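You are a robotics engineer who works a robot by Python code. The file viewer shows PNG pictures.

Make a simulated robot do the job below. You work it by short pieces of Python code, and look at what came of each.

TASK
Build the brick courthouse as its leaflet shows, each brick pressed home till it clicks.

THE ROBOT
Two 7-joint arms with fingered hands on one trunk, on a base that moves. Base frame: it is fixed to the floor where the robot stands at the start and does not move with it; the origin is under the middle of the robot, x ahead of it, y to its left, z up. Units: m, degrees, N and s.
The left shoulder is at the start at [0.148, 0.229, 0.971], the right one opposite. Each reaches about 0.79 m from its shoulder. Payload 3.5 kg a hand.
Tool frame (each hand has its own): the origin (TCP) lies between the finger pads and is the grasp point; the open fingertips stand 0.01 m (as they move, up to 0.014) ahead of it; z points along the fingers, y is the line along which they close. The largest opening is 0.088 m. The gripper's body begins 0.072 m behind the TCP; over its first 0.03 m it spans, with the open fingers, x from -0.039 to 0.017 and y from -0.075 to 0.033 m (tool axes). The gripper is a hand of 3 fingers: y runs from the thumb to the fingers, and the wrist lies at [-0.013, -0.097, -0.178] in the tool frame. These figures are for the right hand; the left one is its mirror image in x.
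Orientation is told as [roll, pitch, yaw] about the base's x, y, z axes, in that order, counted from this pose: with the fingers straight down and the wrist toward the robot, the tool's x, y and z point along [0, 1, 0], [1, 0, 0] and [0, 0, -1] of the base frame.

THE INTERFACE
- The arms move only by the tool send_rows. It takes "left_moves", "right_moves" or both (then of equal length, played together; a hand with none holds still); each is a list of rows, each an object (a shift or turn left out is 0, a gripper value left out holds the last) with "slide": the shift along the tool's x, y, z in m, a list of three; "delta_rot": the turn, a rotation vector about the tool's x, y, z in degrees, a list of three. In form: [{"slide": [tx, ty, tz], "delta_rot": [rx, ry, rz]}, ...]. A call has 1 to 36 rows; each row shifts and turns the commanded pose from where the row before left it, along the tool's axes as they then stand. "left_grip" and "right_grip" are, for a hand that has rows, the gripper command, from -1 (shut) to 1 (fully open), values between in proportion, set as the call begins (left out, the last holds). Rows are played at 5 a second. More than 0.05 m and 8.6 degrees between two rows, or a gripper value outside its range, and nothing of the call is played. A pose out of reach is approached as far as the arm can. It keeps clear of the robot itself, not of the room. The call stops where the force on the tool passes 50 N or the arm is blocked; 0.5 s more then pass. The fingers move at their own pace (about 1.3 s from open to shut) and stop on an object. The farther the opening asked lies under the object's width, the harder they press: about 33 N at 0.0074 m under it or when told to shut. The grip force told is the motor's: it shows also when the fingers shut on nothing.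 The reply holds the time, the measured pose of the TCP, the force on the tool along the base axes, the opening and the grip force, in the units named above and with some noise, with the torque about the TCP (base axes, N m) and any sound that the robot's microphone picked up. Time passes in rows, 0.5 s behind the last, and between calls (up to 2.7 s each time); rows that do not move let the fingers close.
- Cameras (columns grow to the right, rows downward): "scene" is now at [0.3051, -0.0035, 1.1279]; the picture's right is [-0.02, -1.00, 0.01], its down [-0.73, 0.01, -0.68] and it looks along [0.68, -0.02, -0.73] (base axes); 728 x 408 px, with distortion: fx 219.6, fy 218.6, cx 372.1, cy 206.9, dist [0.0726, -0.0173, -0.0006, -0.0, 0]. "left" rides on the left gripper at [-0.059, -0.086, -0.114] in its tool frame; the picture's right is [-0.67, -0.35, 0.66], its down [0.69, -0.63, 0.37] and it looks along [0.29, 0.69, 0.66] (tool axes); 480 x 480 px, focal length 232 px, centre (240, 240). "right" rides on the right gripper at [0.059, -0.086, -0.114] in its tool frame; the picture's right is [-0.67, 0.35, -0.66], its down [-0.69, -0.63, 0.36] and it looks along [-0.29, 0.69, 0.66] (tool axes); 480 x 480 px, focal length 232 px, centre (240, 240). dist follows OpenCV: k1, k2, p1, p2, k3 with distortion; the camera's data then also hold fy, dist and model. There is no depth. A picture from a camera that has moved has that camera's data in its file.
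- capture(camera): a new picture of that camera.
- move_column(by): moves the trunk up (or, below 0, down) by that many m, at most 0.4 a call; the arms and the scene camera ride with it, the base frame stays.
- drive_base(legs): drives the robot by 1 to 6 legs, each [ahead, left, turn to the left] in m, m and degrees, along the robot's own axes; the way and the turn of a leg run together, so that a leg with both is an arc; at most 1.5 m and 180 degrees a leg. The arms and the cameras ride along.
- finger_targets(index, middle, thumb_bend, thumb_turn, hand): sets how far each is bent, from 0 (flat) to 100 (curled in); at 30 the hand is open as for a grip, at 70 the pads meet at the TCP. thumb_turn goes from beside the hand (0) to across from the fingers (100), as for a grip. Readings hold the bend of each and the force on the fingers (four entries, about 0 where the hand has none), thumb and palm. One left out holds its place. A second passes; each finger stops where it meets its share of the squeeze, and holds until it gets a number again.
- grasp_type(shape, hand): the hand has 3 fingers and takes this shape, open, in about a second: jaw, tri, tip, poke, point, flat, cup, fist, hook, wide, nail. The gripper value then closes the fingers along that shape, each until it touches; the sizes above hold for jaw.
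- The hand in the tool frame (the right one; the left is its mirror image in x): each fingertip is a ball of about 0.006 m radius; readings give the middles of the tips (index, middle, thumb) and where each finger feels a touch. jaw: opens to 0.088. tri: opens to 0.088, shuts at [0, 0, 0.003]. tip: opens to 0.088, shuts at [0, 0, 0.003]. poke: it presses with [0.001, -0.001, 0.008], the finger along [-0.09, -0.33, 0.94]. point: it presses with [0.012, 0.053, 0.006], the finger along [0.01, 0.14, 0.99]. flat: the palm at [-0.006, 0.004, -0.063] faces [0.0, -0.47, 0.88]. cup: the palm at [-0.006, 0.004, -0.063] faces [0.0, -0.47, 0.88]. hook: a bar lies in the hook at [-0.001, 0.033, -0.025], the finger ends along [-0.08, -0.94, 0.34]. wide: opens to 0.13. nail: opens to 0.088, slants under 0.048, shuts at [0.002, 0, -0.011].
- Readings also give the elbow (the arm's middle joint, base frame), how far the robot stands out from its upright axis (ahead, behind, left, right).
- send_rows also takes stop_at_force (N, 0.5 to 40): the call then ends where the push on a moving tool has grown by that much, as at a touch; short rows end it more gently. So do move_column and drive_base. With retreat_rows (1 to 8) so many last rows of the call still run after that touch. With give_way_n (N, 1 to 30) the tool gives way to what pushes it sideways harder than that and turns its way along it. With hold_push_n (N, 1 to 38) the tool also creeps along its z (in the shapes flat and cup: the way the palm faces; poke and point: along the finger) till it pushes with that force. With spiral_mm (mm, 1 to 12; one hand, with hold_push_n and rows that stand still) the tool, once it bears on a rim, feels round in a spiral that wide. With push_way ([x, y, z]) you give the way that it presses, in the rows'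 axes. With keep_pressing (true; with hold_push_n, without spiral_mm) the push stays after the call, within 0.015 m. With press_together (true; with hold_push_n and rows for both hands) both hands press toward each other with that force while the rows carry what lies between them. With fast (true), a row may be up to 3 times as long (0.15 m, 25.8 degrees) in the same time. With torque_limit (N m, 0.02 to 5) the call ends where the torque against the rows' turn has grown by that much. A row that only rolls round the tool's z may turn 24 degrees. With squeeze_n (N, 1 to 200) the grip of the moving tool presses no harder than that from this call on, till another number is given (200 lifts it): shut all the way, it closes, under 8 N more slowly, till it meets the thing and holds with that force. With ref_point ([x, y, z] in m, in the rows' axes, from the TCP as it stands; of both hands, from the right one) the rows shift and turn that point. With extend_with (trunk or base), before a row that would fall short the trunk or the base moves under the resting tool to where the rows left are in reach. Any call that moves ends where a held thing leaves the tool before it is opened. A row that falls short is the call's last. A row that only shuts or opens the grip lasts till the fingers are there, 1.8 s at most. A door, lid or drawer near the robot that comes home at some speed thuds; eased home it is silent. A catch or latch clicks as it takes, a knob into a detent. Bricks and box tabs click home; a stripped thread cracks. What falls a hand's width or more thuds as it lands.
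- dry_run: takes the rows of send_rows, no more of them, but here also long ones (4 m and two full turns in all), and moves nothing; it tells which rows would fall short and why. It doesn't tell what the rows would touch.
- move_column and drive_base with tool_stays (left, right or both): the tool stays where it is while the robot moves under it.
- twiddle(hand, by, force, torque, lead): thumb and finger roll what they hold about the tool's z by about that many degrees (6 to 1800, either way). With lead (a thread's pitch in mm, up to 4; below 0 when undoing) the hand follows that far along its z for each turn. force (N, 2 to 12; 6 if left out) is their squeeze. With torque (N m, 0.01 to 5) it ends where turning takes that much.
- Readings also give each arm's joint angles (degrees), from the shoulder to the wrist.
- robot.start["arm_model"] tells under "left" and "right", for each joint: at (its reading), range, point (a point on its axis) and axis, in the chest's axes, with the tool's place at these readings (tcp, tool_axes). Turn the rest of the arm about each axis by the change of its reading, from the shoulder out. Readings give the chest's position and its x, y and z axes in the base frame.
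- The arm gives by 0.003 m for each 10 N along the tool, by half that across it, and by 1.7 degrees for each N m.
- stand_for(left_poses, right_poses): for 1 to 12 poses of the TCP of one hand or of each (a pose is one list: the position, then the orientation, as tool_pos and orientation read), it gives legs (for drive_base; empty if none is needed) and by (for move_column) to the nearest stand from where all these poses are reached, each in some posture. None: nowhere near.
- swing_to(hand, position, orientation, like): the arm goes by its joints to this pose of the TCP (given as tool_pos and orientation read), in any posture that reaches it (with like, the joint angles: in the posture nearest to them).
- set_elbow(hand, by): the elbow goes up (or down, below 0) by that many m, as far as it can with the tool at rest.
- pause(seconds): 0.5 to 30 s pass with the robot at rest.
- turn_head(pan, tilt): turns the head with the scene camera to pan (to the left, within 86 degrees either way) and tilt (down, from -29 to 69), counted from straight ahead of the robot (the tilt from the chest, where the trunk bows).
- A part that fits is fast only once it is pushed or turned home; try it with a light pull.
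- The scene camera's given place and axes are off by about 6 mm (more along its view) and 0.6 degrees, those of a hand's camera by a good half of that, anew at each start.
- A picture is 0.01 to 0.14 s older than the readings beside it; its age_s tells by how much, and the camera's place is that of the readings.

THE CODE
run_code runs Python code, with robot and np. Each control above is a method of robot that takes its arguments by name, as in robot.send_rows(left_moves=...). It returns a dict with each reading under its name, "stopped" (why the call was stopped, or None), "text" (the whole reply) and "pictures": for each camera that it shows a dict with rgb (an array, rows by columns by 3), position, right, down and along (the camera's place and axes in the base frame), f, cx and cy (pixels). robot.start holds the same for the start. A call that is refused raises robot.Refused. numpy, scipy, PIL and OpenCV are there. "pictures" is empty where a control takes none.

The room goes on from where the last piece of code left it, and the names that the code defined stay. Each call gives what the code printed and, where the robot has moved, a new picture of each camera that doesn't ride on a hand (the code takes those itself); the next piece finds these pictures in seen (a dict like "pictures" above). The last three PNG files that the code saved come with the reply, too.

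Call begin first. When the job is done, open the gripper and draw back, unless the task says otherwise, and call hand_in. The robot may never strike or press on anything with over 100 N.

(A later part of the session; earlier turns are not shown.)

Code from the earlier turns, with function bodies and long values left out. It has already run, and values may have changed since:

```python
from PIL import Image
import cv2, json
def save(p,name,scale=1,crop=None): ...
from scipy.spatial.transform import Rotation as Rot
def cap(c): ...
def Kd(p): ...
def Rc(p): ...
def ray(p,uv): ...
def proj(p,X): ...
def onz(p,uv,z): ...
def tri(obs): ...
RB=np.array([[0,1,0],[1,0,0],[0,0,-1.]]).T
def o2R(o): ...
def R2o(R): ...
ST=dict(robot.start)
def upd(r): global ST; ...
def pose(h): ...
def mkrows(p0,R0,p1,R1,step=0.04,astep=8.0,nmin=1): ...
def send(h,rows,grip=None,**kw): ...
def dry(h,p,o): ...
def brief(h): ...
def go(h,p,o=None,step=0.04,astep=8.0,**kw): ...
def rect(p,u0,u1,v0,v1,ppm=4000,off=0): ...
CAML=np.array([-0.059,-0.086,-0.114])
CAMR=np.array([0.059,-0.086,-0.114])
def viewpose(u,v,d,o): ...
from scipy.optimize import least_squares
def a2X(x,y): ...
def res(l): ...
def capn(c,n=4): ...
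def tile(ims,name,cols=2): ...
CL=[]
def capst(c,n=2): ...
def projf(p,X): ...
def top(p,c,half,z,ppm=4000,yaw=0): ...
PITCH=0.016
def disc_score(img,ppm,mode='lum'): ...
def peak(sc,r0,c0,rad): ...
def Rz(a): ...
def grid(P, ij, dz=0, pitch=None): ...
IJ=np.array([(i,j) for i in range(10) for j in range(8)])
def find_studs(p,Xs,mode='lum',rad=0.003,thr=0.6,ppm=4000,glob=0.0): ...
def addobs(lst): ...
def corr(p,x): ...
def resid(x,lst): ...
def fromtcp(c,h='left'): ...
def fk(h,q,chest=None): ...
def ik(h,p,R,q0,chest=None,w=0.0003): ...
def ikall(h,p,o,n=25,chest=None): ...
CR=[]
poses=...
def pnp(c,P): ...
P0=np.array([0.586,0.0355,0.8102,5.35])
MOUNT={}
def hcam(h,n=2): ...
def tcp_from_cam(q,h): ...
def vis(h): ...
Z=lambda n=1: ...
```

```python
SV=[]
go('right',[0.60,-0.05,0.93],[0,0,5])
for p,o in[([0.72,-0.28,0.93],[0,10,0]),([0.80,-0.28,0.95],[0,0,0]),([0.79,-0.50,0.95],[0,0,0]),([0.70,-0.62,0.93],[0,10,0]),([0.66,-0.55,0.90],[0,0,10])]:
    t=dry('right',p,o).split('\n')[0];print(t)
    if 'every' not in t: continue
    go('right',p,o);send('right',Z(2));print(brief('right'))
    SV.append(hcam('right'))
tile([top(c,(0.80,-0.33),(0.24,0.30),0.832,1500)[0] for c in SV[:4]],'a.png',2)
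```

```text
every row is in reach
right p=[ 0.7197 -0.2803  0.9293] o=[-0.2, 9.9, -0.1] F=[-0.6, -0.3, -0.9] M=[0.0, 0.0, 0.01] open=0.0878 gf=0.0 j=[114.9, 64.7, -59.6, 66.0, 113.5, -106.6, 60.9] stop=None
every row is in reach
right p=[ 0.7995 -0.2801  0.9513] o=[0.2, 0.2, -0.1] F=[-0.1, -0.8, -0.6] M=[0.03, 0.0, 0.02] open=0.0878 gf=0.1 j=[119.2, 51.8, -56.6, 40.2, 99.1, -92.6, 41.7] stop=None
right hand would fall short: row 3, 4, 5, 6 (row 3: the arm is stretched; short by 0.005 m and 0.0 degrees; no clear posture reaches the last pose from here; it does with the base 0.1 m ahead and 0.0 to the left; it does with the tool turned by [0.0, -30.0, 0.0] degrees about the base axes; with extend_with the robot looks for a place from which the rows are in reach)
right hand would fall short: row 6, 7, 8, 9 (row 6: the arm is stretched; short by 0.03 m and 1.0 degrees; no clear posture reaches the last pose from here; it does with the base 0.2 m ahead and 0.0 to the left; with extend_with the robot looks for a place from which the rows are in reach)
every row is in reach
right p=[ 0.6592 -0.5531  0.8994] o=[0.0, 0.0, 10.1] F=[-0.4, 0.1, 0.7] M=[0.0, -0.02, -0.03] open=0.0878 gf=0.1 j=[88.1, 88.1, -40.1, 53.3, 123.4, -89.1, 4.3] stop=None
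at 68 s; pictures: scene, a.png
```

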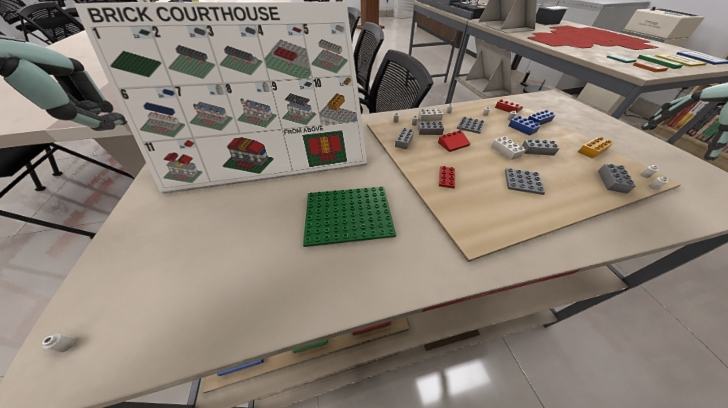

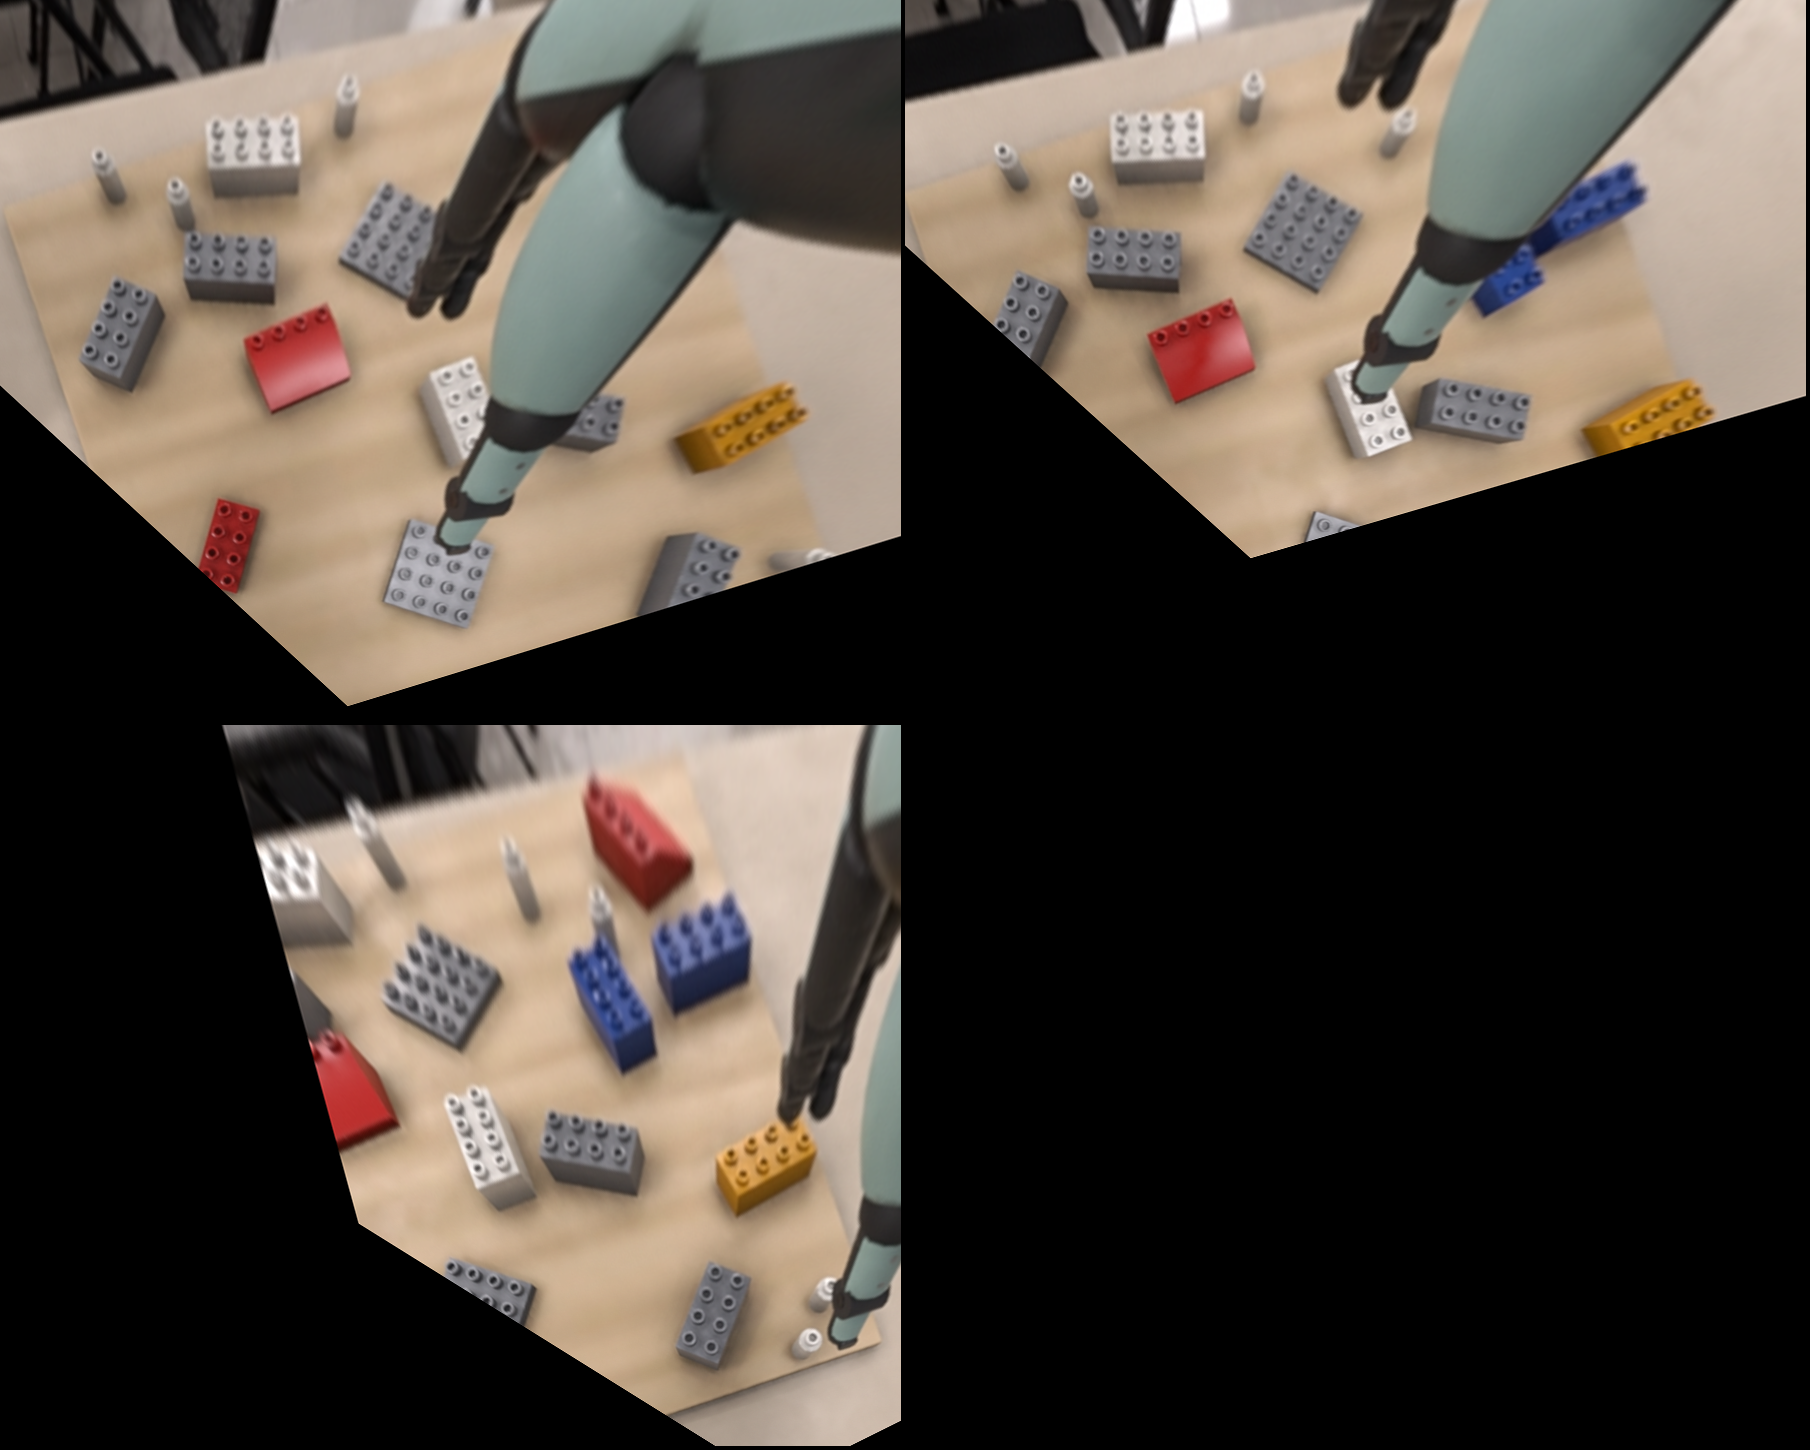

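```python
def layout(nx,ny): return np.array([[(a-(nx-1)/2)*PITCH,(b-(ny-1)/2)*PITCH,0] for a in range(nx) for b in range(ny)])
LAY={'b':layout(2,4),'p':layout(2,4),'q':layout(4,4),'s':layout(1,4),'r':layout(1,1)}
MODE={'g':'lum','w':'lum','r':(1,-0.35,-0.35),'b':(-0.35,-0.35,1),'y':(0.7,0.3,0)}
def pstuds(P,L): return L@Rz(P[3]).T+np.array(P[:3])
def detect(c,P,L,mode,dxy=0.007,dyaw=12,thr=0.55,ppm=4000):
    img,X=top(c,P,0.05+dxy,P[2],ppm);sc=np.maximum(disc_score(img,ppm,mode),0)**2;n=int(dxy*ppm);best=(-1,)
    for a in np.arange(-dyaw,dyaw+.1,1.5):
        Xs=pstuds([*P[:3],P[3]+a],L);rr=np.round((X[0,0,0]-Xs[:,0])*ppm).astype(int);cc=np.round((X[0,0,1]-Xs[:,1])*ppm).astype(int)
        acc=sum(sc[r-n:r+n+1,k-n:k+n+1] for r,k in zip(rr,cc));i,j=np.unravel_index(acc.argmax(),acc.shape)
        if acc[i,j]>best[0]:best=(acc[i,j],[P[0]-(i-n)/ppm,P[1]-(j-n)/ppm,P[2],P[3]+a])
    return find_studs(c,pstuds(best[1],L),mode,0.002,thr),np.array(best[1])
def fitpart(cs,P,L,mode,freez=False,**kw):
    P=np.array(P,float);O=[]
    for c in cs:
        o,Pb=detect(c,P,L,mode,**kw)
        if len(o)>=min(3,len(L)):O.append((c,o));P1=Pb
    if not O:return None,0,0
    def f(x):
        return np.r_[np.concatenate([(projf(c,pstuds(x,L[[k[0] for k in o]]))-np.array([k[1] for k in o])).ravel() for c,o in O]),(x[2]-P[2])/(0.05 if freez else 1e-5),(x[3]-P1[3])*1e-3]
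    s=least_squares(f,P1,loss='soft_l1',f_scale=0.3,x_scale=[1e-3]*3+[1])
    return s.x,[len(o) for c,o in O],float(np.sqrt(np.mean(s.fun[:-2]**2)))
parts={'G1':('b','g',[0.823,-0.107,0.832,67]),'G2':('b','g',[0.87,-0.183,0.832,-2]),'W1':('b','w',[0.947,-0.199,0.832,2]),'G3':('b','g',[0.767,-0.42,0.832,-10]),
'W2':('b','w',[0.767,-0.349,0.832,-70]),'G4':('b','g',[0.65,-0.506,0.832,70]),'Y':('b','y',[0.755,-0.542,0.832,30]),'B1':('b','b',[0.866,-0.435,0.832,-62]),'B2':('b','b',[0.90,-0.497,0.832,28]),
'S1':('s','r',[0.821,-0.223,0.832,22]),'S2':('s','r',[0.978,-0.442,0.832,-58]),'Q1':('q','g',[0.66,-0.325,0.819,-15]),'Q2':('q','g',[0.895,-0.297,0.819,-33]),'RP':('p','r',[0.675,-0.177,0.819,75])}
for k,(t,m,P) in parts.items():
    print(k,fitpart(SV,P,LAY[t],MODE[m],True),[fitpart([c],P,LAY[t],MODE[m],True)[0] for c in SV])
```

```text
G1 (array([ 0.8301, -0.1026,  0.8265, 66.8016]), [8, 6], 0.6438979138288153) [array([ 0.829 , -0.1035,  0.8276, 66.5733]), array([ 0.8296, -0.1027,  0.8291, 66.4081]), None]
G2 (array([ 0.8793, -0.1806,  0.8253, -2.9291]), [8, 8], 0.3367315399621579) [array([ 0.8771, -0.1812,  0.8272, -2.8013]), array([ 0.8762, -0.1811,  0.8303, -3.598 ]), None]
W1 (array([ 0.9616, -0.1967,  0.824 ,  2.9206]), [8, 8], 0.31876772404521003) [array([ 0.9556, -0.1973,  0.8282,  3.2846]), array([ 0.9561, -0.1971,  0.8299,  2.1699]), None]
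G3 (array([  0.7692,  -0.419 ,   0.8304, -11.0033]), [4, 8, 8], 0.31042517218043797) [array([ 0.7674, -0.4154,  0.8335, -9.8592]), array([  0.7688,  -0.4176,   0.8323, -10.9494]), array([  0.7718,  -0.4178,   0.828 , -10.5182])]
W2 (array([  0.772 ,  -0.3453,   0.83  , -68.6663]), [5, 5, 8], 0.3165603392760065) [array([  0.7719,  -0.3454,   0.8295, -68.8411]), array([  0.7731,  -0.3479,   0.8262, -70.1719]), array([  0.7727,  -0.3447,   0.8294, -68.7264])]
G4 (array([ 0.6515, -0.5052,  0.8307, 68.3267]), [5, 8], 0.09347974009339302) [array([ 0.6514, -0.5065,  0.8296, 68.3618]), None, array([ 0.6517, -0.5052,  0.8304, 68.335 ])]
Y (array([ 0.7608, -0.542 ,  0.8308, 29.7377]), [8, 5, 7], 0.20622720406450262) [array([ 0.7618, -0.5446,  0.8285, 29.7548]), array([ 0.7607, -0.5425,  0.8307, 29.7954]), array([ 0.7609, -0.542 ,  0.8308, 30.0956])]
B1 (array([  0.8772,  -0.4334,   0.824 , -59.0276]), [8], 0.24840505520615064) [None, None, array([  0.8772,  -0.4334,   0.824 , -59.0276])]
B2 (array([ 0.894 , -0.4979,  0.8349, 27.7303]), [3, 6], 1.0429883273814962) [None, array([ 0.8938, -0.4978,  0.8305, 26.603 ]), array([ 0.9117, -0.4973,  0.8257, 25.9642])]
S1 (array([ 0.8269, -0.2225,  0.8277, 23.8744]), [4, 4], 0.2893931380548687) [array([ 0.8268, -0.2228,  0.8276, 24.1752]), array([ 0.8253, -0.2222,  0.8314, 23.4929]), None]
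S2 (array([  0.9912,  -0.4398,   0.8256, -48.443 ]), [3], 0.15241425234412018) [None, None, array([  0.9912,  -0.4398,   0.8256, -48.443 ])]
Q1 (array([  0.6581,  -0.3317,   0.8181, -18.1977]), [15, 5], 0.4278802626390259) [array([  0.6581,  -0.3318,   0.8181, -18.2857]), None, array([  0.6587,  -0.3308,   0.8169, -18.0195])]
Q2 (array([  0.8946,  -0.2979,   0.8212, -29.9681]), [12, 16, 12], 1.787423141137911) [array([  0.8983,  -0.3019,   0.8122, -29.4657]), array([  0.9021,  -0.3024,   0.8163, -30.2525]), array([  0.9096,  -0.2878,   0.8119, -30.3102])]
RP (array([ 0.6785, -0.1775,  0.8165, 74.274 ]), [7], 0.08506716976667786) [array([ 0.6785, -0.1775,  0.8165, 74.274 ]), None, None]
at 68 s; pictures: none, as the robot has not moved
```

```python
go('right',[0.72,-0.42,0.91],[0,0,-11])
TIPS={}
for sh in('nail','tip','jaw'):
    upd(robot.grasp_type(shape=sh,hand='right'))
    for g in(1,0.7,0.45,0.1,-0.1,-0.27,-0.45,-0.65,-1):
        send('right',Z(2),grip=g)
        TIPS[sh,g]=(ST['right_opening'],np.array(ST['right_fingertips']))
        print(sh,g,ST['right_opening'],ST['right_fingertips'],ST['right_bend'])
        if g==-0.27: TIPS[sh]=hcam('right',1)
tile([TIPS[s]['rgb'] for s in('nail','tip','jaw')],'a.png',3)
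send('right',Z(2),grip=0.15);print(brief('right'))
```

```text
nail 1 0.0879 [[-0.0006, 0.0493, 0.002], [-0.007, -0.0035, -0.0395], [-0.0002, -0.0501, 0.0011]] [30.0, 93.0, 33.0, 97.0]
nail 0.7 0.0726 [[0.0011, 0.0428, 0.0031], [-0.007, -0.0035, -0.0395], [0.0003, -0.0443, 0.0025]] [36.0, 93.0, 37.0, 98.0]
nail 0.45 0.0649 [[0.0003, 0.0352, -0.0013], [-0.007, -0.0035, -0.0395], [-0.0015, -0.0356, -0.0017]] [45.0, 93.0, 38.0, 100.0]
nail 0.1 0.0486 [[0.0004, 0.0286, -0.01], [-0.0071, -0.0032, -0.0406], [-0.0006, -0.0304, -0.0112]] [55.0, 93.0, 38.0, 100.0]
nail -0.1 0.041 [[0.0009, 0.0257, -0.0112], [-0.0071, -0.0032, -0.0406], [0.0005, -0.0256, -0.0128]] [60.0, 93.0, 39.0, 100.0]
nail -0.27 0.0311 [[0.0015, 0.0223, -0.0099], [-0.0071, -0.0032, -0.0406], [0.0013, -0.0234, -0.0114]] [65.0, 93.0, 45.0, 100.0]
nail -0.45 0.0245 [[0.0026, 0.0169, -0.0118], [-0.0071, -0.0029, -0.0394], [0.0017, -0.0186, -0.0118]] [71.0, 93.0, 50.0, 100.0]
nail -0.65 0.013 [[0.0026, 0.0131, -0.0101], [-0.0066, -0.0031, -0.0403], [0.0019, -0.0143, -0.0106]] [72.0, 93.0, 50.0, 100.0]
nail -1 0.0001 [[0.0039, 0.0023, -0.0106], [-0.0073, -0.0029, -0.0427], [0.0018, -0.005, -0.0121]] [77.0, 95.0, 55.0, 100.0]
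tip 1 0.0819 [[0.0018, 0.0486, 0.002], [-0.0069, -0.0032, -0.0401], [0.0, -0.0501, 0.001]] [32.0, 93.0, 30.0, 97.0]
tip 0.7 0.0765 [[-0.0007, 0.0431, 0.0035], [-0.0069, -0.0032, -0.0401], [0.0, -0.0455, 0.0034]] [36.0, 93.0, 34.0, 98.0]
tip 0.45 0.0636 [[-0.0002, 0.0378, 0.0033], [-0.0069, -0.0032, -0.0401], [0.0004, -0.0395, 0.0019]] [41.0, 93.0, 42.0, 99.0]
tip 0.1 0.0483 [[0.0, 0.0295, 0.0027], [-0.0069, -0.0032, -0.0401], [0.0004, -0.0301, 0.0017]] [48.0, 93.0, 49.0, 100.0]
tip -0.1 0.0388 [[0.0003, 0.0248, 0.0032], [-0.0069, -0.0032, -0.0401], [0.0001, -0.0273, 0.0031]] [52.0, 93.0, 52.0, 100.0]
tip -0.27 0.0335 [[-0.0006, 0.0216, 0.0031], [-0.0069, -0.0032, -0.0401], [0.0009, -0.0218, 0.0024]] [56.0, 93.0, 54.0, 100.0]
tip -0.45 0.0238 [[0.0004, 0.0181, 0.0032], [-0.0069, -0.0032, -0.0401], [-0.0002, -0.0188, 0.0023]] [58.0, 93.0, 60.0, 100.0]
tip -0.65 0.0141 [[0.0003, 0.0127, 0.003], [-0.0071, -0.0027, -0.0393], [0.0, -0.0127, 0.0016]] [63.0, 93.0, 64.0, 100.0]
tip -1 0.0 [[0.0023, -0.0015, 0.0015], [-0.0072, -0.0031, -0.042], [-0.0057, 0.0018, 0.0001]] [73.0, 95.0, 70.0, 100.0]
jaw 1 0.0823 [[0.0048, 0.048, 0.0018], [-0.0085, 0.0508, 0.0039], [0.0006, -0.0503, 0.0013]] [30.0, 30.0, 34.0, 97.0]
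jaw 0.7 0.0752 [[0.0049, 0.0436, 0.004], [-0.0087, 0.0427, 0.0034], [0.0002, -0.0439, 0.0026]] [36.0, 36.0, 37.0, 98.0]
jaw 0.45 0.0623 [[0.0049, 0.0371, 0.0033], [-0.0089, 0.0378, 0.0031], [0.0006, -0.0387, 0.002]] [41.0, 41.0, 42.0, 99.0]
jaw 0.1 0.0473 [[0.0044, 0.0287, 0.003], [-0.0084, 0.0297, 0.0028], [0.0, -0.0305, 0.0038]] [49.0, 48.0, 49.0, 100.0]
jaw -0.1 0.0394 [[0.0044, 0.0264, 0.0017], [-0.0098, 0.0259, 0.0027], [0.0005, -0.0261, 0.0016]] [52.0, 52.0, 52.0, 100.0]
jaw -0.27 0.031 [[0.0046, 0.0224, 0.0033], [-0.0091, 0.0224, 0.0039], [-0.0007, -0.0224, 0.0026]] [56.0, 55.0, 55.0, 100.0]
jaw -0.45 0.0229 [[0.0054, 0.0166, 0.0028], [-0.0093, 0.017, 0.0034], [0.0001, -0.0173, 0.002]] [60.0, 60.0, 60.0, 100.0]
jaw -0.65 0.0139 [[0.0049, 0.013, 0.0034], [-0.0088, 0.0139, 0.0041], [0.0002, -0.0142, 0.0034]] [64.0, 62.0, 64.0, 100.0]
jaw -1 0.0 [[0.005, -0.0012, 0.0017], [-0.0091, -0.001, 0.0005], [-0.0006, 0.0048, -0.001]] [72.0, 72.0, 75.0, 100.0]
right p=[ 0.7204 -0.4177  0.9097] o=[0.0, -0.4, -11.0] F=[-0.6, 0.8, 0.1] M=[0.01, 0.0, 0.02] open=0.0498 gf=0.1 j=[99.3, 78.0, -50.8, 70.3, 99.7, -90.2, 53.5] stop=None
at 103 s; pictures: scene, a.png
```

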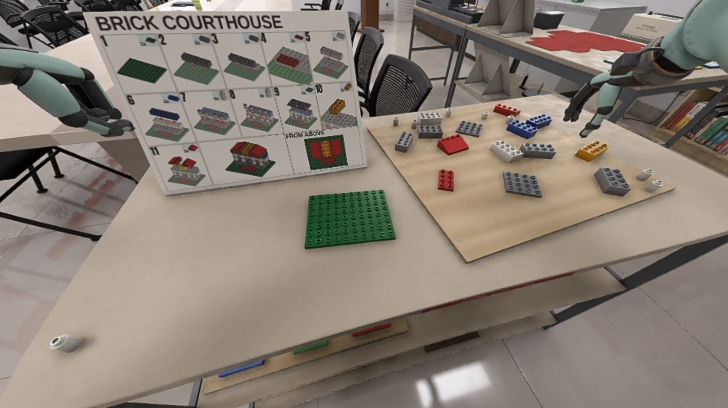

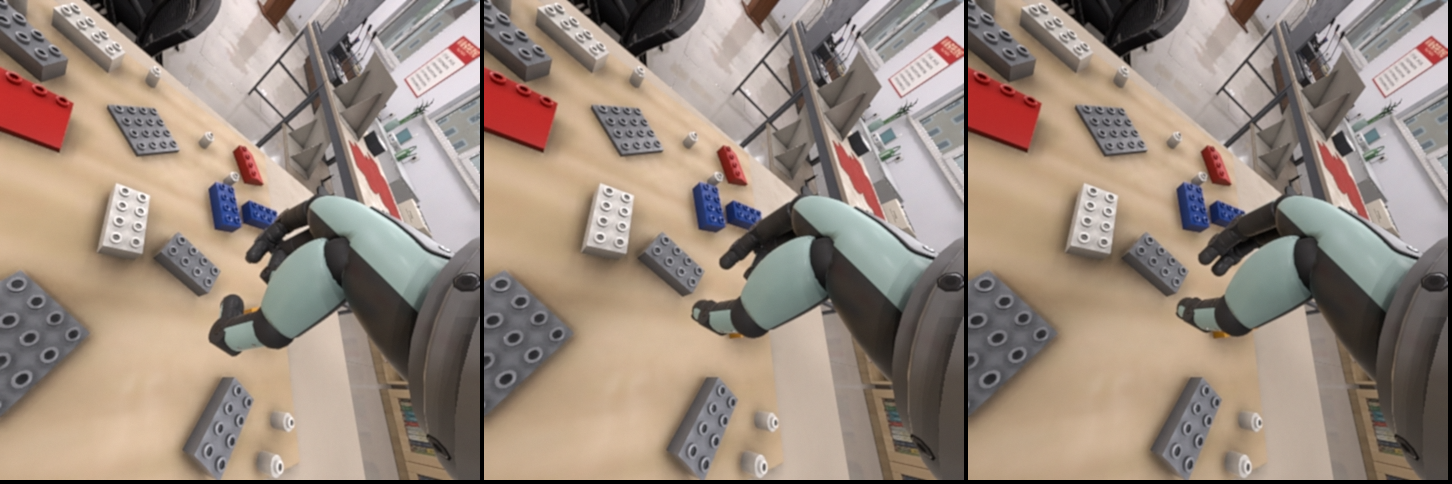

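```python
go('right',[0.695,-0.42,0.835],[0,0,-11]);print(brief('right'))
r=send('right',[{'slide':[0,0,0.002]}]*15,stop_at_force=2.0);print(r['text'])
```

```text
right p=[ 0.6945 -0.4206  0.835 ] o=[-0.2, 0.1, -11.1] F=[-0.2, 0.3, 0.0] M=[-0.01, 0.03, 0.0] open=0.0498 gf=0.0 j=[86.9, 83.7, -50.9, 82.4, 95.1, -78.9, 56.8] stop=None
time: 106.9
left_tool_pos: [0.5581, 0.3018, 0.9757]
left_orientation: [-0.4, 0.0, 0.4]
left_ft_force: [-1.1, 0.9, 0.0]
left_moment: [0.01, 0.0, 0.0]
left_opening: 0.0805
left_grip_force: 0.1
left_shape: fist
left_bend: [100.0, 100.0, 85.0, 85.0]
left_finger forces: [0.0, 0.0, 0.0, 0.0, 0.1, 0.1]
left_fingertips: [[-0.0054, -0.004, -0.0477], [0.0085, -0.0064, -0.0495], [-0.0157, 0.014, -0.0159]]
left_joint angles: [149.1, 98.9, -98.4, 113.6, -114.4, 90.1, -160.1]
left_elbow: [0.2463, 0.4919, 1.0829]
right_tool_pos: [0.6929, -0.4206, 0.8167]
right_orientation: [0.0, -0.4, -11.1]
right_ft_force: [1.7, 0.5, 12.4]
right_moment: [0.03, 0.18, 0.03]
right_opening: 0.0501
right_grip_force: 0.0
right_shape: jaw
right_bend: [46.0, 47.0, 49.0, 100.0]
right_finger forces: [0.6, 1.4, 0.0, 0.0, 0.6, 0.0]
right_fingertips: [[0.0047, 0.0318, 0.0034], [-0.0095, 0.0304, 0.002], [0.0002, -0.0323, 0.0019]]
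right_touch: [[0.0077, 0.0341, 0.0087], [-0.0092, 0.0308, 0.009], [0.0032, -0.0359, 0.0088]]
right_joint angles: [85.8, 84.1, -53.4, 83.1, 93.1, -74.4, 56.8]
right_elbow: [0.3135, -0.4871, 0.9707]
right joints allow a turn about the tool's z of: [110.0, -80.0]
trunk travel left (down, up): [-0.054, 0.401]
robot x, y, heading: [-0.0005, -0.0014, -0.1]
stands out: [0.75, 0.247, 0.567, 0.549]
chest position: [0.0931, 0.0007, 0.9555]
chest axes: [[0.9148, -0.0007, -0.404], [0.0, 1.0, -0.0017], [0.404, 0.0016, 0.9148]]
head pan, tilt: [-1.1, 23.0]
at 107 s; pictures: scene
```

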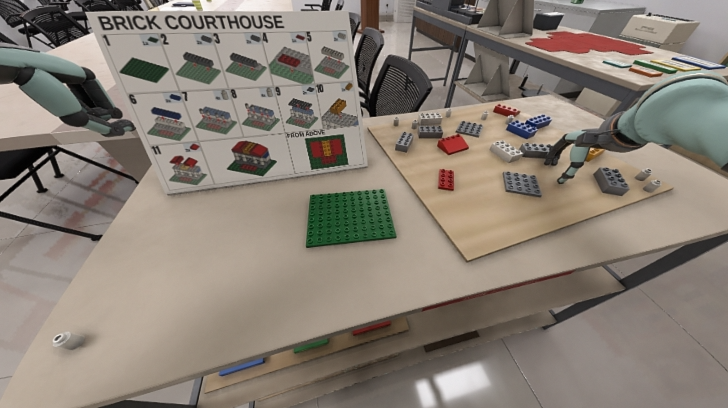

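```python
ZB=0.8078;SH=0.0035;BH=0.0192;PH=0.0064
ZS=ZB+BH+SH;ZSP=ZB+PH+SH
send('right',[{'slide':[0,0,-0.02]}]*2)
P=np.array([0.7692,-0.419,ZS,-11.0])
go('right',[P[0],P[1],0.855],[0,0,P[3]]);send('right',Z(2));print(brief('right'))
c=hcam('right');r=fitpart([c],P,LAY['b'],'lum');print(r,fitpart([c],P,LAY['b'],'lum',True))
def draw(c,polys=(),pts=(),scale=4,crop=(120,180,360,420)):
    x0,y0,x1,y1=crop
    im=cv2.resize(np.asarray(c['rgb'])[y0:y1,x0:x1].astype(np.uint8),None,fx=scale,fy=scale,interpolation=cv2.INTER_CUBIC)
    T=lambda uv:np.round(((uv-[x0,y0]+0.5)*scale-0.5)*16).astype(np.int32)
    for pl,col in polys: cv2.polylines(im,[T(projf(c,np.array(pl)))],False,col,1,cv2.LINE_AA,4)
    for X,col in pts:
        for uv in T(projf(c,np.array(X).reshape(-1,3))): cv2.circle(im,(int(uv[0]),int(uv[1])),24,col,-1,cv2.LINE_AA,4)
    return im
DIM={'b':(0.016,0.032,BH),'p':(0.016,0.032,PH),'q':(0.032,0.032,PH)}
def boxlines(p,R,t,col=(255,255,0)):
    a,b,h=DIM[t];a-=0.0001;b-=0.0001;q=np.array([[a,b],[a,-b],[-a,-b],[-a,b],[a,b]])
    T=lambda z,q=q:np.c_[q,np.full(len(q),z)]@R.T+p
    return [(T(-SH),col),(T(-SH-h),col)]+[(np.vstack([T(-SH)[k],T(-SH-h)[k]]),col) for k in range(4)]
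P=r[0]
tips=np.array(ST['right_fingertips'])@c['R'].T+c['tp']
Image.fromarray(draw(c,boxlines(P[:3],Rz(P[3]),'b'),[(pstuds(P,LAY['b']),(255,0,0)),(tips,(0,255,255))])).save('a.png')
```

```text
right p=[ 0.7692 -0.4189  0.8551] o=[0.0, 0.2, -11.0] F=[0.2, 0.0, 0.5] M=[0.0, -0.01, 0.02] open=0.05 gf=0.2 j=[98.6, 67.6, -52.1, 54.4, 93.4, -81.7, 43.9] stop=None
(array([  0.7698,  -0.4192,   0.8305, -10.6789]), [8], 0.6559745277808818) (array([  0.7696,  -0.419 ,   0.8309, -10.6528]), [8], 0.675985609317934)
at 110 s; pictures: scene, a.png
```

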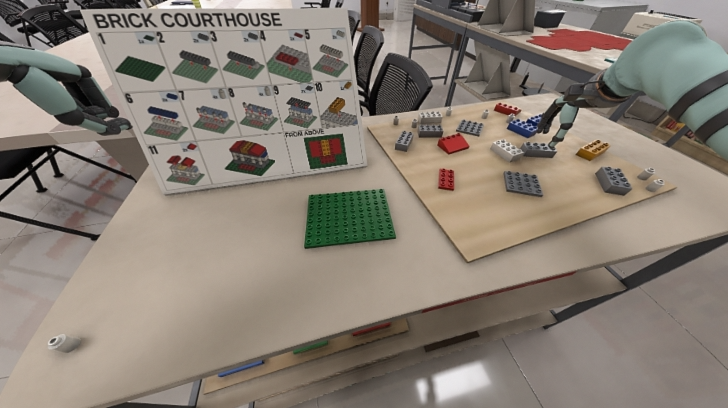

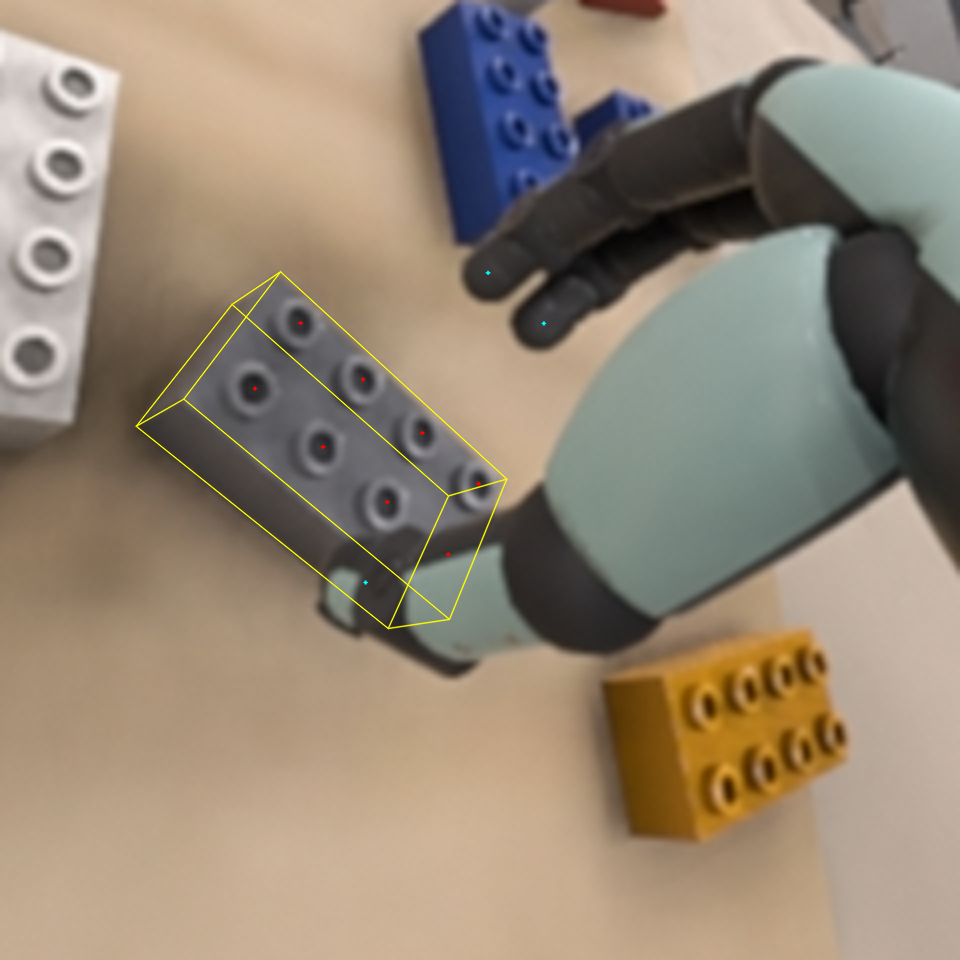

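```python
def fitpart(cs,P,L,mode,freez=False,**kw):
    P=np.array(P,float);O=[]
    for c in cs:
        o,Pb=detect(c,P,L,mode,**kw)
        if len(o)>=min(3,len(L)):O.append((c,o));P1=Pb
    if not O:return None,0,0
    def f(x):
        return np.r_[np.concatenate([(projf(c,pstuds(x,L[[k[0] for k in o]]))-np.array([k[1] for k in o])).ravel() for c,o in O]),(x[2]-P[2])/(0.05 if freez else 1e-5),(x[3]-P1[3])*1e-3]
    for it in range(5):
        s=least_squares(f,P1,loss='soft_l1',f_scale=0.2,x_scale=[1e-3]*3+[1])
        e=np.linalg.norm(s.fun[:-2].reshape(-1,2),axis=1)
        if len(O)>1 or e.max()<max(0.5,2.5*np.median(e)) or len(e)<=3:break
        O[0][1].pop(int(e.argmax()))
    return s.x,[len(o) for c,o in O],float(np.sqrt(np.mean(s.fun[:-2]**2)))
def fing(h='right'): return f"ff={ST[h+'_finger forces']} tips={ST[h+'_fingertips']} touch={ST.get(h+'_touch')}"
def upd(r):
    global ST
    for k in [k for k in ST if k.endswith('_touch') or 'mean force' in k or 'sound' in k]: ST.pop(k)
    for k,v in r.items():
        if k!='pictures': ST[k]=v
    extra=[l for l in r['text'].split('\n') if l and not any(l.startswith(s) for s in('time','left_','right_','trunk','robot x','stands out','chest','head pan','right joints','left joints'))]
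    if extra: print('   >>',' | '.join(extra))
    return r
go('right',[P[0],P[1],0.824],[0,0,P[3]],step=0.008);send('right',Z(1));print(brief('right'))
c=hcam('right');print(fitpart([c],P,LAY['b'],'lum'))
send('right',Z(3),grip=-1,squeeze_n=30);print(brief('right'),fing())
send('right',Z(3));print(brief('right'),fing())
c1=hcam('right')
send('right',[{'slide':[0,0,-0.008]}]*3+[{'slide':[0,0,-0.025]}]*2+Z(1));print(brief('right'),fing())
c2=hcam('right')
tile([draw(c),draw(c2)],'a.png')
```

```text
right p=[ 0.7693 -0.418   0.8232] o=[0.0, 0.0, -10.5] F=[-0.1, -0.3, 0.6] M=[0.0, -0.02, 0.0] open=0.05 gf=0.1 j=[94.5, 67.8, -52.0, 56.8, 91.4, -77.4, 43.9] stop=None
(array([  0.7706,  -0.4185,   0.8305, -10.5804]), [6], 0.08559420148649605)
right p=[ 0.7694 -0.4183  0.8254] o=[-0.1, -0.1, -10.5] F=[1.0, 0.7, 3.3] M=[-0.01, 0.1, 0.0] open=0.0168 gf=16.2 j=[94.8, 67.7, -52.0, 56.4, 91.4, -77.5, 43.7] stop=None ff=[0.1, 0.9, 0.1, 0.0, 1.1, 0.1] tips=[[0.0048, 0.012, 0.0043], [-0.0089, 0.0108, 0.0036], [-0.0001, -0.0249, 0.0025]] touch=[None, [-0.0089, 0.0089, 0.004], [-0.0002, -0.0218, 0.0033]]
right p=[ 0.7675 -0.4188  0.8223] o=[0.0, 0.0, -10.5] F=[1.4, -0.1, 1.9] M=[0.07, -0.07, -0.02] open=0.0068 gf=29.9 j=[94.5, 67.8, -52.0, 56.8, 91.4, -77.4, 43.9] stop=None ff=[0.0, 0.0, 0.0, 0.0, 0.1, 0.0] tips=[[0.0048, 0.0078, 0.0049], [-0.0111, 0.0084, 0.0042], [-0.0005, -0.0228, 0.0028]] touch=None
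right p=[ 0.77   -0.4176  0.897 ] o=[0.0, 0.0, -10.5] F=[-0.3, -1.0, 0.1] M=[0.0, -0.01, 0.01] open=0.0039 gf=30.0 j=[103.7, 66.3, -50.2, 50.3, 94.7, -87.5, 42.6] stop=None ff=[21.8, 14.4, 0.1, 0.1, 34.5, 0.0] tips=[[0.0049, 0.0081, 0.0047], [-0.0111, 0.0084, 0.0042], [-0.0005, -0.0228, 0.0028]] touch=[[0.005, 0.0084, 0.0049], [-0.0115, 0.0079, 0.005], [0.0, -0.023, 0.0033]]
at 117 s; pictures: scene, a.png
```

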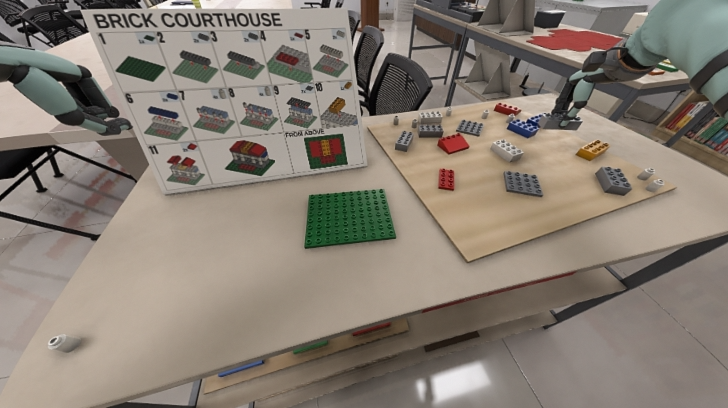

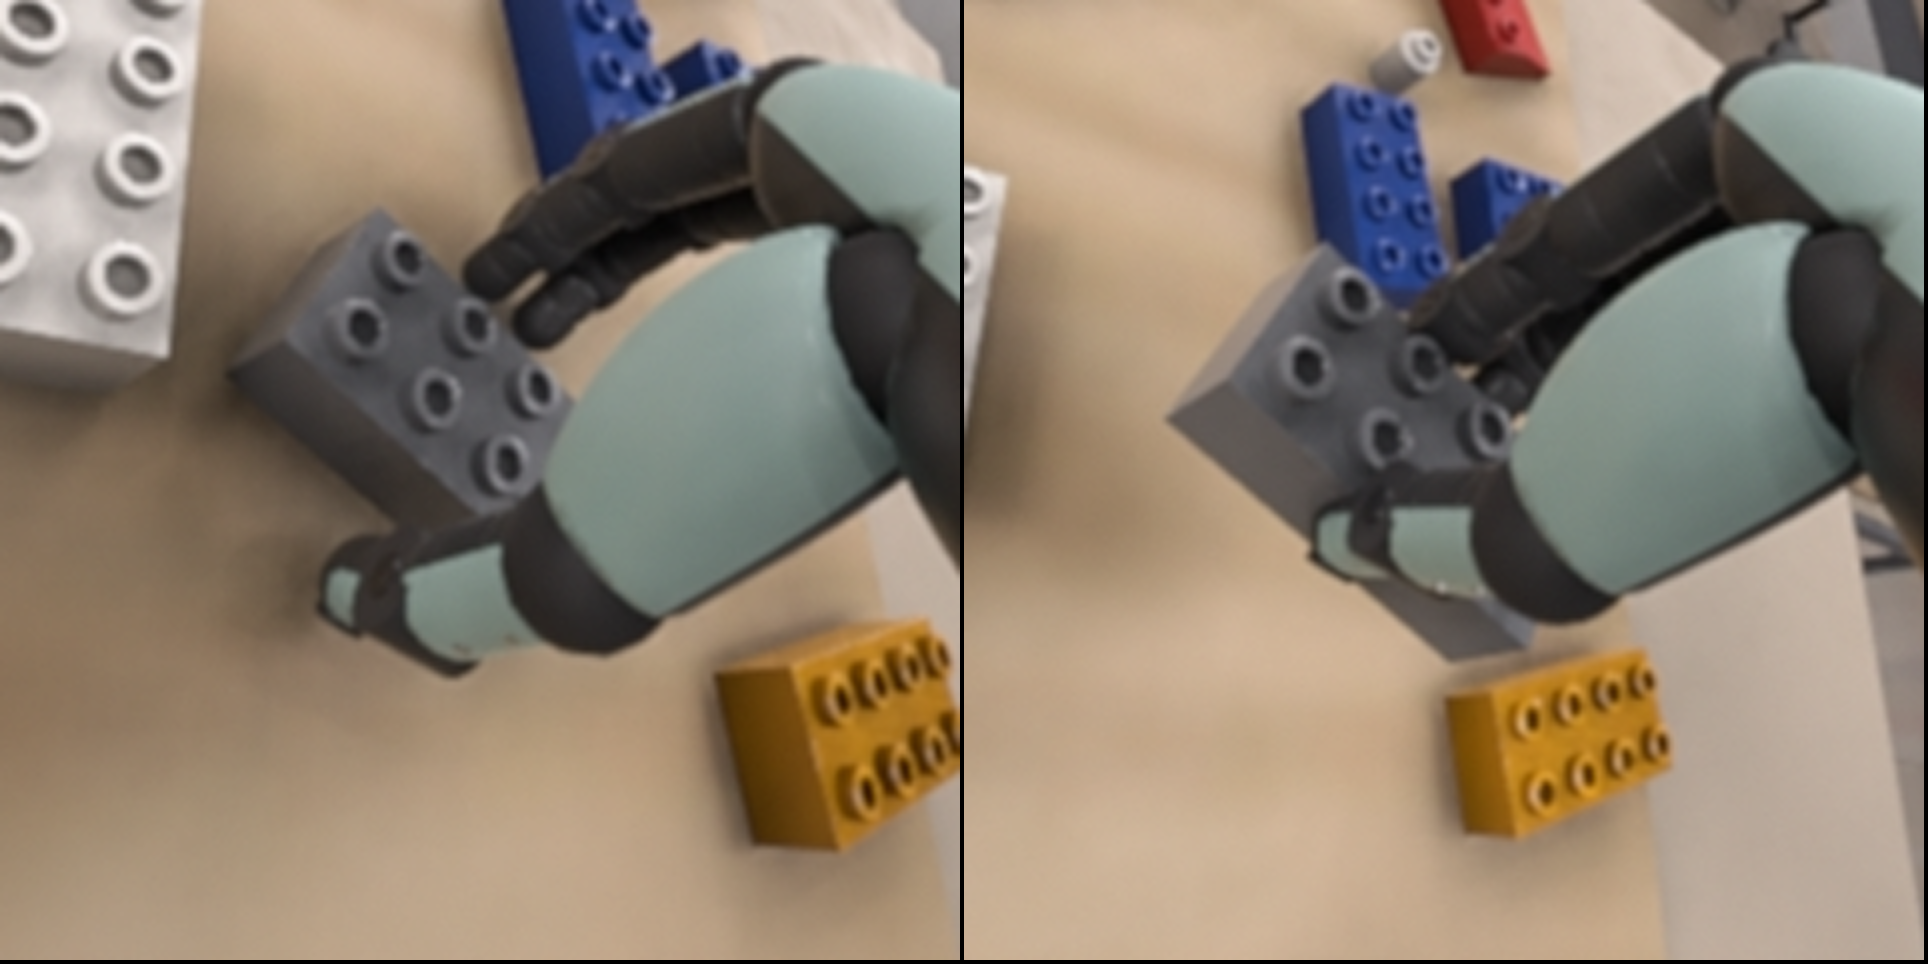

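```python
def incam(c,p,R):
    # picture with the camera's pose expressed in the frame (p,R)
    q=dict(c);q['position']=R.T@(c['position']-p);q['right'],q['down'],q['along']=(R.T@Rc(c)).T;return q
def toolcam(c):
    # frame U: origin TCP, x = tool y, y = tool x, z = up (-tool z); equal to the base axes at orientation 0
    q=dict(c);m=MOUNT[c['hand']];q['position']=RB.T@m[0];q['right'],q['down'],q['along']=(RB.T@m[1]).T;return q
def fit6(c,p,R,L,mode,tiltsig=3.0,dxy=0.005,dyaw=6,zsig=0.003):
    p=np.array(p,float);p0=p.copy();R0_=R.copy()
    for it in range(2):
        q=incam(c,p,R)
        o,Pb=detect(q,[0,0,0,0],L,mode,dxy=dxy if it==0 else 0.002,dyaw=dyaw if it==0 else 1.5)
        if len(o)<3:return None
        def f(x):
            R2=R@Rot.from_rotvec(x[3:]).as_matrix();p2=p+x[:3]
            e=(projf(c,L[[k[0] for k in o]]@R2.T+p2)-np.array([k[1] for k in o])).ravel()
            return np.r_[e,Rot.from_matrix(R2@R0_.T).as_rotvec()[:2]/np.radians(tiltsig)*0.1,(p2[2]-p0[2])/zsig*0.1]
        for k in range(4):
            s=least_squares(f,np.r_[R@Pb[:3],0,0,np.radians(Pb[3])],loss='soft_l1',f_scale=0.2,x_scale=[1e-3]*3+[1e-2]*3)
            e=np.linalg.norm(s.fun[:-3].reshape(-1,2),axis=1)
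            if e.max()<max(0.45,2.5*np.median(e)) or len(e)<=3:break
            o.pop(int(e.argmax()))
        p=p+s.x[:3];R=R@Rot.from_rotvec(s.x[3:]).as_matrix()
    return p,R,len(o),float(np.sqrt(np.mean(e**2)))
eul=lambda R:Rot.from_matrix(R).as_euler('xyz',degrees=True).round(2)
for k in range(3):
    upd(robot.pause(seconds=1));print(ST['right_opening'],ST['right_grip_force'],ST['right_bend'],fing())
    c=toolcam(hcam('right'));r=fit6(c,[-0.007,0,0.007],np.eye(3),LAY['b'],'lum');print(r[0],eul(r[1]),r[2:])
tips=np.array(ST['right_fingertips'])@RB
Image.fromarray(draw(c,boxlines(r[0],r[1],'b'),[(LAY['b']@r[1].T+r[0],(255,0,0)),(tips,(0,255,255))])).save('a.png')
```

```text
0.0039 30.0 [65.0, 67.0, 57.0, 100.0] ff=[21.7, 14.4, 0.0, 0.0, 34.5, 0.0] tips=[[0.0049, 0.0081, 0.0047], [-0.0111, 0.0084, 0.0042], [-0.0005, -0.0228, 0.0028]] touch=[[0.0042, 0.0088, 0.005], [-0.0111, 0.0079, 0.0052], [-0.0001, -0.0233, 0.0037]]
[-0.0059 -0.0014  0.0067] [-1.77  2.3  -1.54] (5, 0.1032205075513645)
0.0039 30.2 [65.0, 67.0, 57.0, 100.0] ff=[21.7, 14.3, 0.0, 0.0, 34.6, 0.0] tips=[[0.0049, 0.0081, 0.0047], [-0.0111, 0.0084, 0.0042], [-0.0005, -0.0228, 0.0028]] touch=[[0.0054, 0.0099, 0.0056], [-0.0106, 0.0081, 0.005], [0.0003, -0.0227, 0.0027]]
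[-0.0058 -0.0014  0.0066] [-1.84  2.35 -1.53] (5, 0.09120234861846842)
0.0039 30.1 [65.0, 67.0, 57.0, 100.0] ff=[21.7, 14.4, 0.0, 0.1, 34.6, 0.0] tips=[[0.0049, 0.0081, 0.0047], [-0.0111, 0.0084, 0.0042], [-0.0005, -0.0228, 0.0028]] touch=[[0.0056, 0.009, 0.0047], [-0.011, 0.0073, 0.0048], [-0.0002, -0.0232, 0.0029]]
[-0.0058 -0.0014  0.0066] [-1.85  2.35 -1.54] (5, 0.08229011238606036)
at 120 s; pictures: scene, a.png
```

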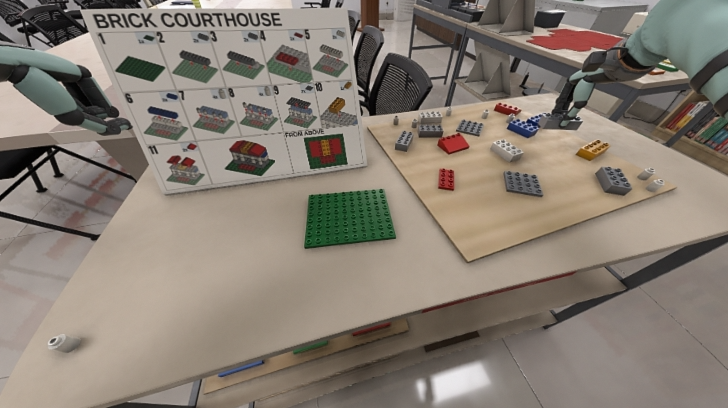

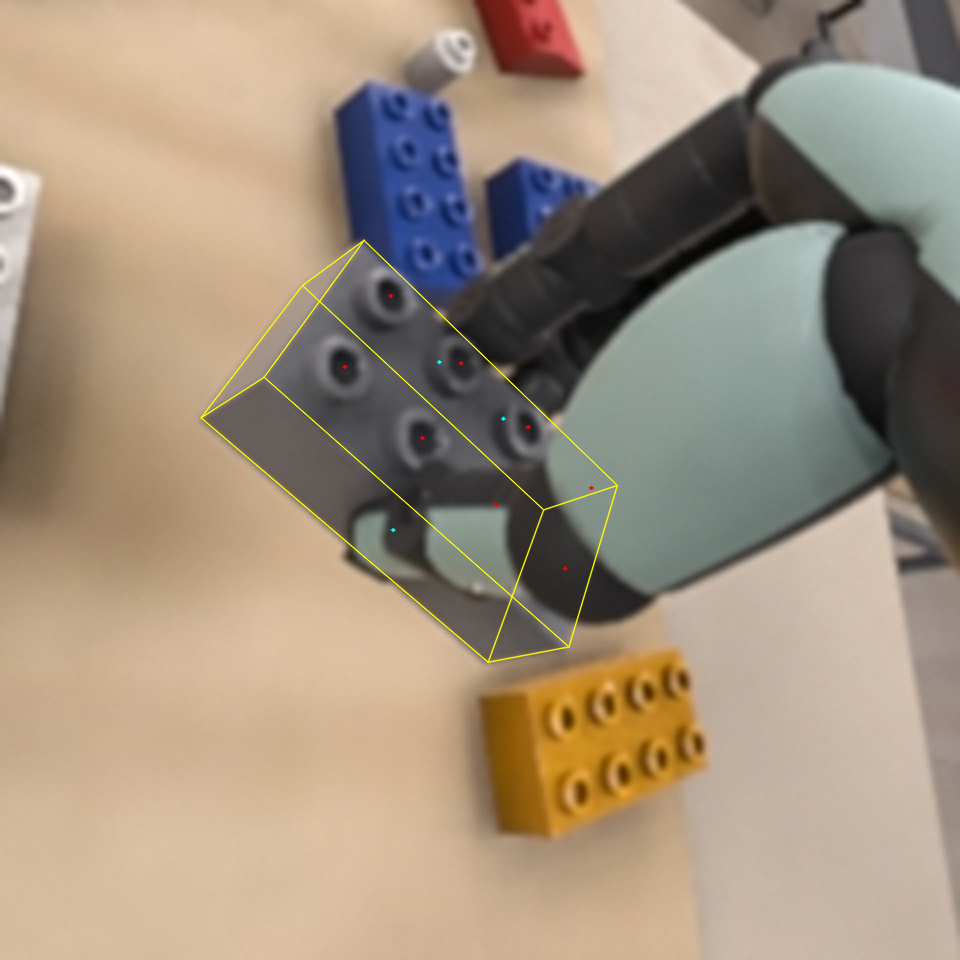

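```python
def held(t='b',mode='lum',p=(-0.003,0,0.007),R=np.eye(3),h='right',show=True,**kw):
    c=toolcam(hcam(h));r=fit6(c,p,R,LAY[t],mode,**kw)
    if show: print('held',None if r is None else (r[0],eul(r[1]),r[2],round(r[3],2)),'open',ST[h+'_opening'],'gf',ST[h+'_grip_force'],fing(h))
    return r,c
go('right',[0.772,-0.419,0.829],[0,0,-10.5],step=0.02)
send('right',[{'slide':[0,0,0.0007]}]*12,stop_at_force=2);print(brief('right'));held()
for sq in(15,8):
    send('right',Z(5),grip=-1,squeeze_n=sq);print(sq,brief('right'));held()
send('right',Z(5),grip=0.15);print(brief('right'));r,c=held()
Image.fromarray(draw(c,boxlines(r[0],r[1],'b'))).save('a.png')
```

```text
>> stopped in row 11 (right hand): the force on the tool changed by as much as was asked; the commanded pose now lies on the row's line, as far along as the tool got
right p=[ 0.7718 -0.4188  0.8246] o=[0.1, -0.1, -10.5] F=[1.5, -0.4, 2.9] M=[0.06, -0.08, -0.01] open=0.0026 gf=30.4 j=[96.0, 67.7, -53.7, 55.7, 92.2, -76.8, 43.4] stop=stopped in row 11 (right hand): the force on the tool changed by as much as was asked; the commanded pose now lies on the row's line, as far along as the tool got
held (array([-0.007 , -0.0033,  0.0068]), array([-0.84,  2.41,  6.66]), 5, 0.17) open 0.0026 gf 30.4 ff=[0.0, 0.0, 0.0, 0.0, 0.0, 0.0] tips=[[0.0063, 0.0058, 0.0046], [-0.0087, 0.0077, 0.0049], [-0.0056, -0.0239, 0.0028]] touch=None
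15 right p=[ 0.7715 -0.4183  0.8248] o=[0.0, -0.1, -10.5] F=[-0.2, 0.3, 2.1] M=[0.0, 0.01, -0.01] open=0.0011 gf=15.1 j=[96.1, 67.7, -53.7, 55.6, 92.2, -76.9, 43.3] stop=None
held (array([-0.0082, -0.0027,  0.0058]), array([-0.24,  1.7 ,  6.38]), 5, 0.11) open 0.0011 gf 15.1 ff=[12.4, 8.3, 0.0, 0.0, 21.3, 0.0] tips=[[0.0063, 0.0053, 0.0031], [-0.0063, 0.0075, 0.0057], [-0.0033, -0.0251, 0.004]] touch=[[0.007, 0.0058, 0.0045], [-0.0057, 0.0077, 0.0085], [-0.0024, -0.0247, 0.004]]
8 right p=[ 0.7717 -0.4175  0.8243] o=[0.1, 0.0, -10.5] F=[0.6, -1.1, 2.5] M=[0.07, -0.06, 0.0] open=0.0008 gf=7.6 j=[96.0, 67.7, -53.6, 55.6, 92.3, -76.9, 43.3] stop=None
held None open 0.0008 gf 7.6 ff=[0.0, 0.1, 0.0, 0.1, 0.0, 0.0] tips=[[0.0056, 0.0051, 0.0046], [-0.01, 0.0069, 0.0048], [-0.0021, -0.0264, 0.0045]] touch=None
right p=[ 0.7715 -0.4179  0.8234] o=[0.0, 0.0, -10.5] F=[0.8, -0.3, -0.7] M=[-0.03, -0.02, -0.01] open=0.0502 gf=0.1 j=[96.0, 67.7, -53.7, 55.7, 92.2, -76.9, 43.4] stop=None
held (array([-0.0039, -0.0036,  0.0067]), array([ 0.22, -0.46,  1.2 ]), 5, 0.19) open 0.0502 gf 0.1 ff=[0.0, 0.0, 0.0, 0.0, 0.1, 0.0] tips=[[0.0044, 0.0305, 0.0032], [-0.0087, 0.0305, 0.0032], [0.0005, -0.0322, 0.0024]] touch=None
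at 129 s; pictures: scene, a.png
```

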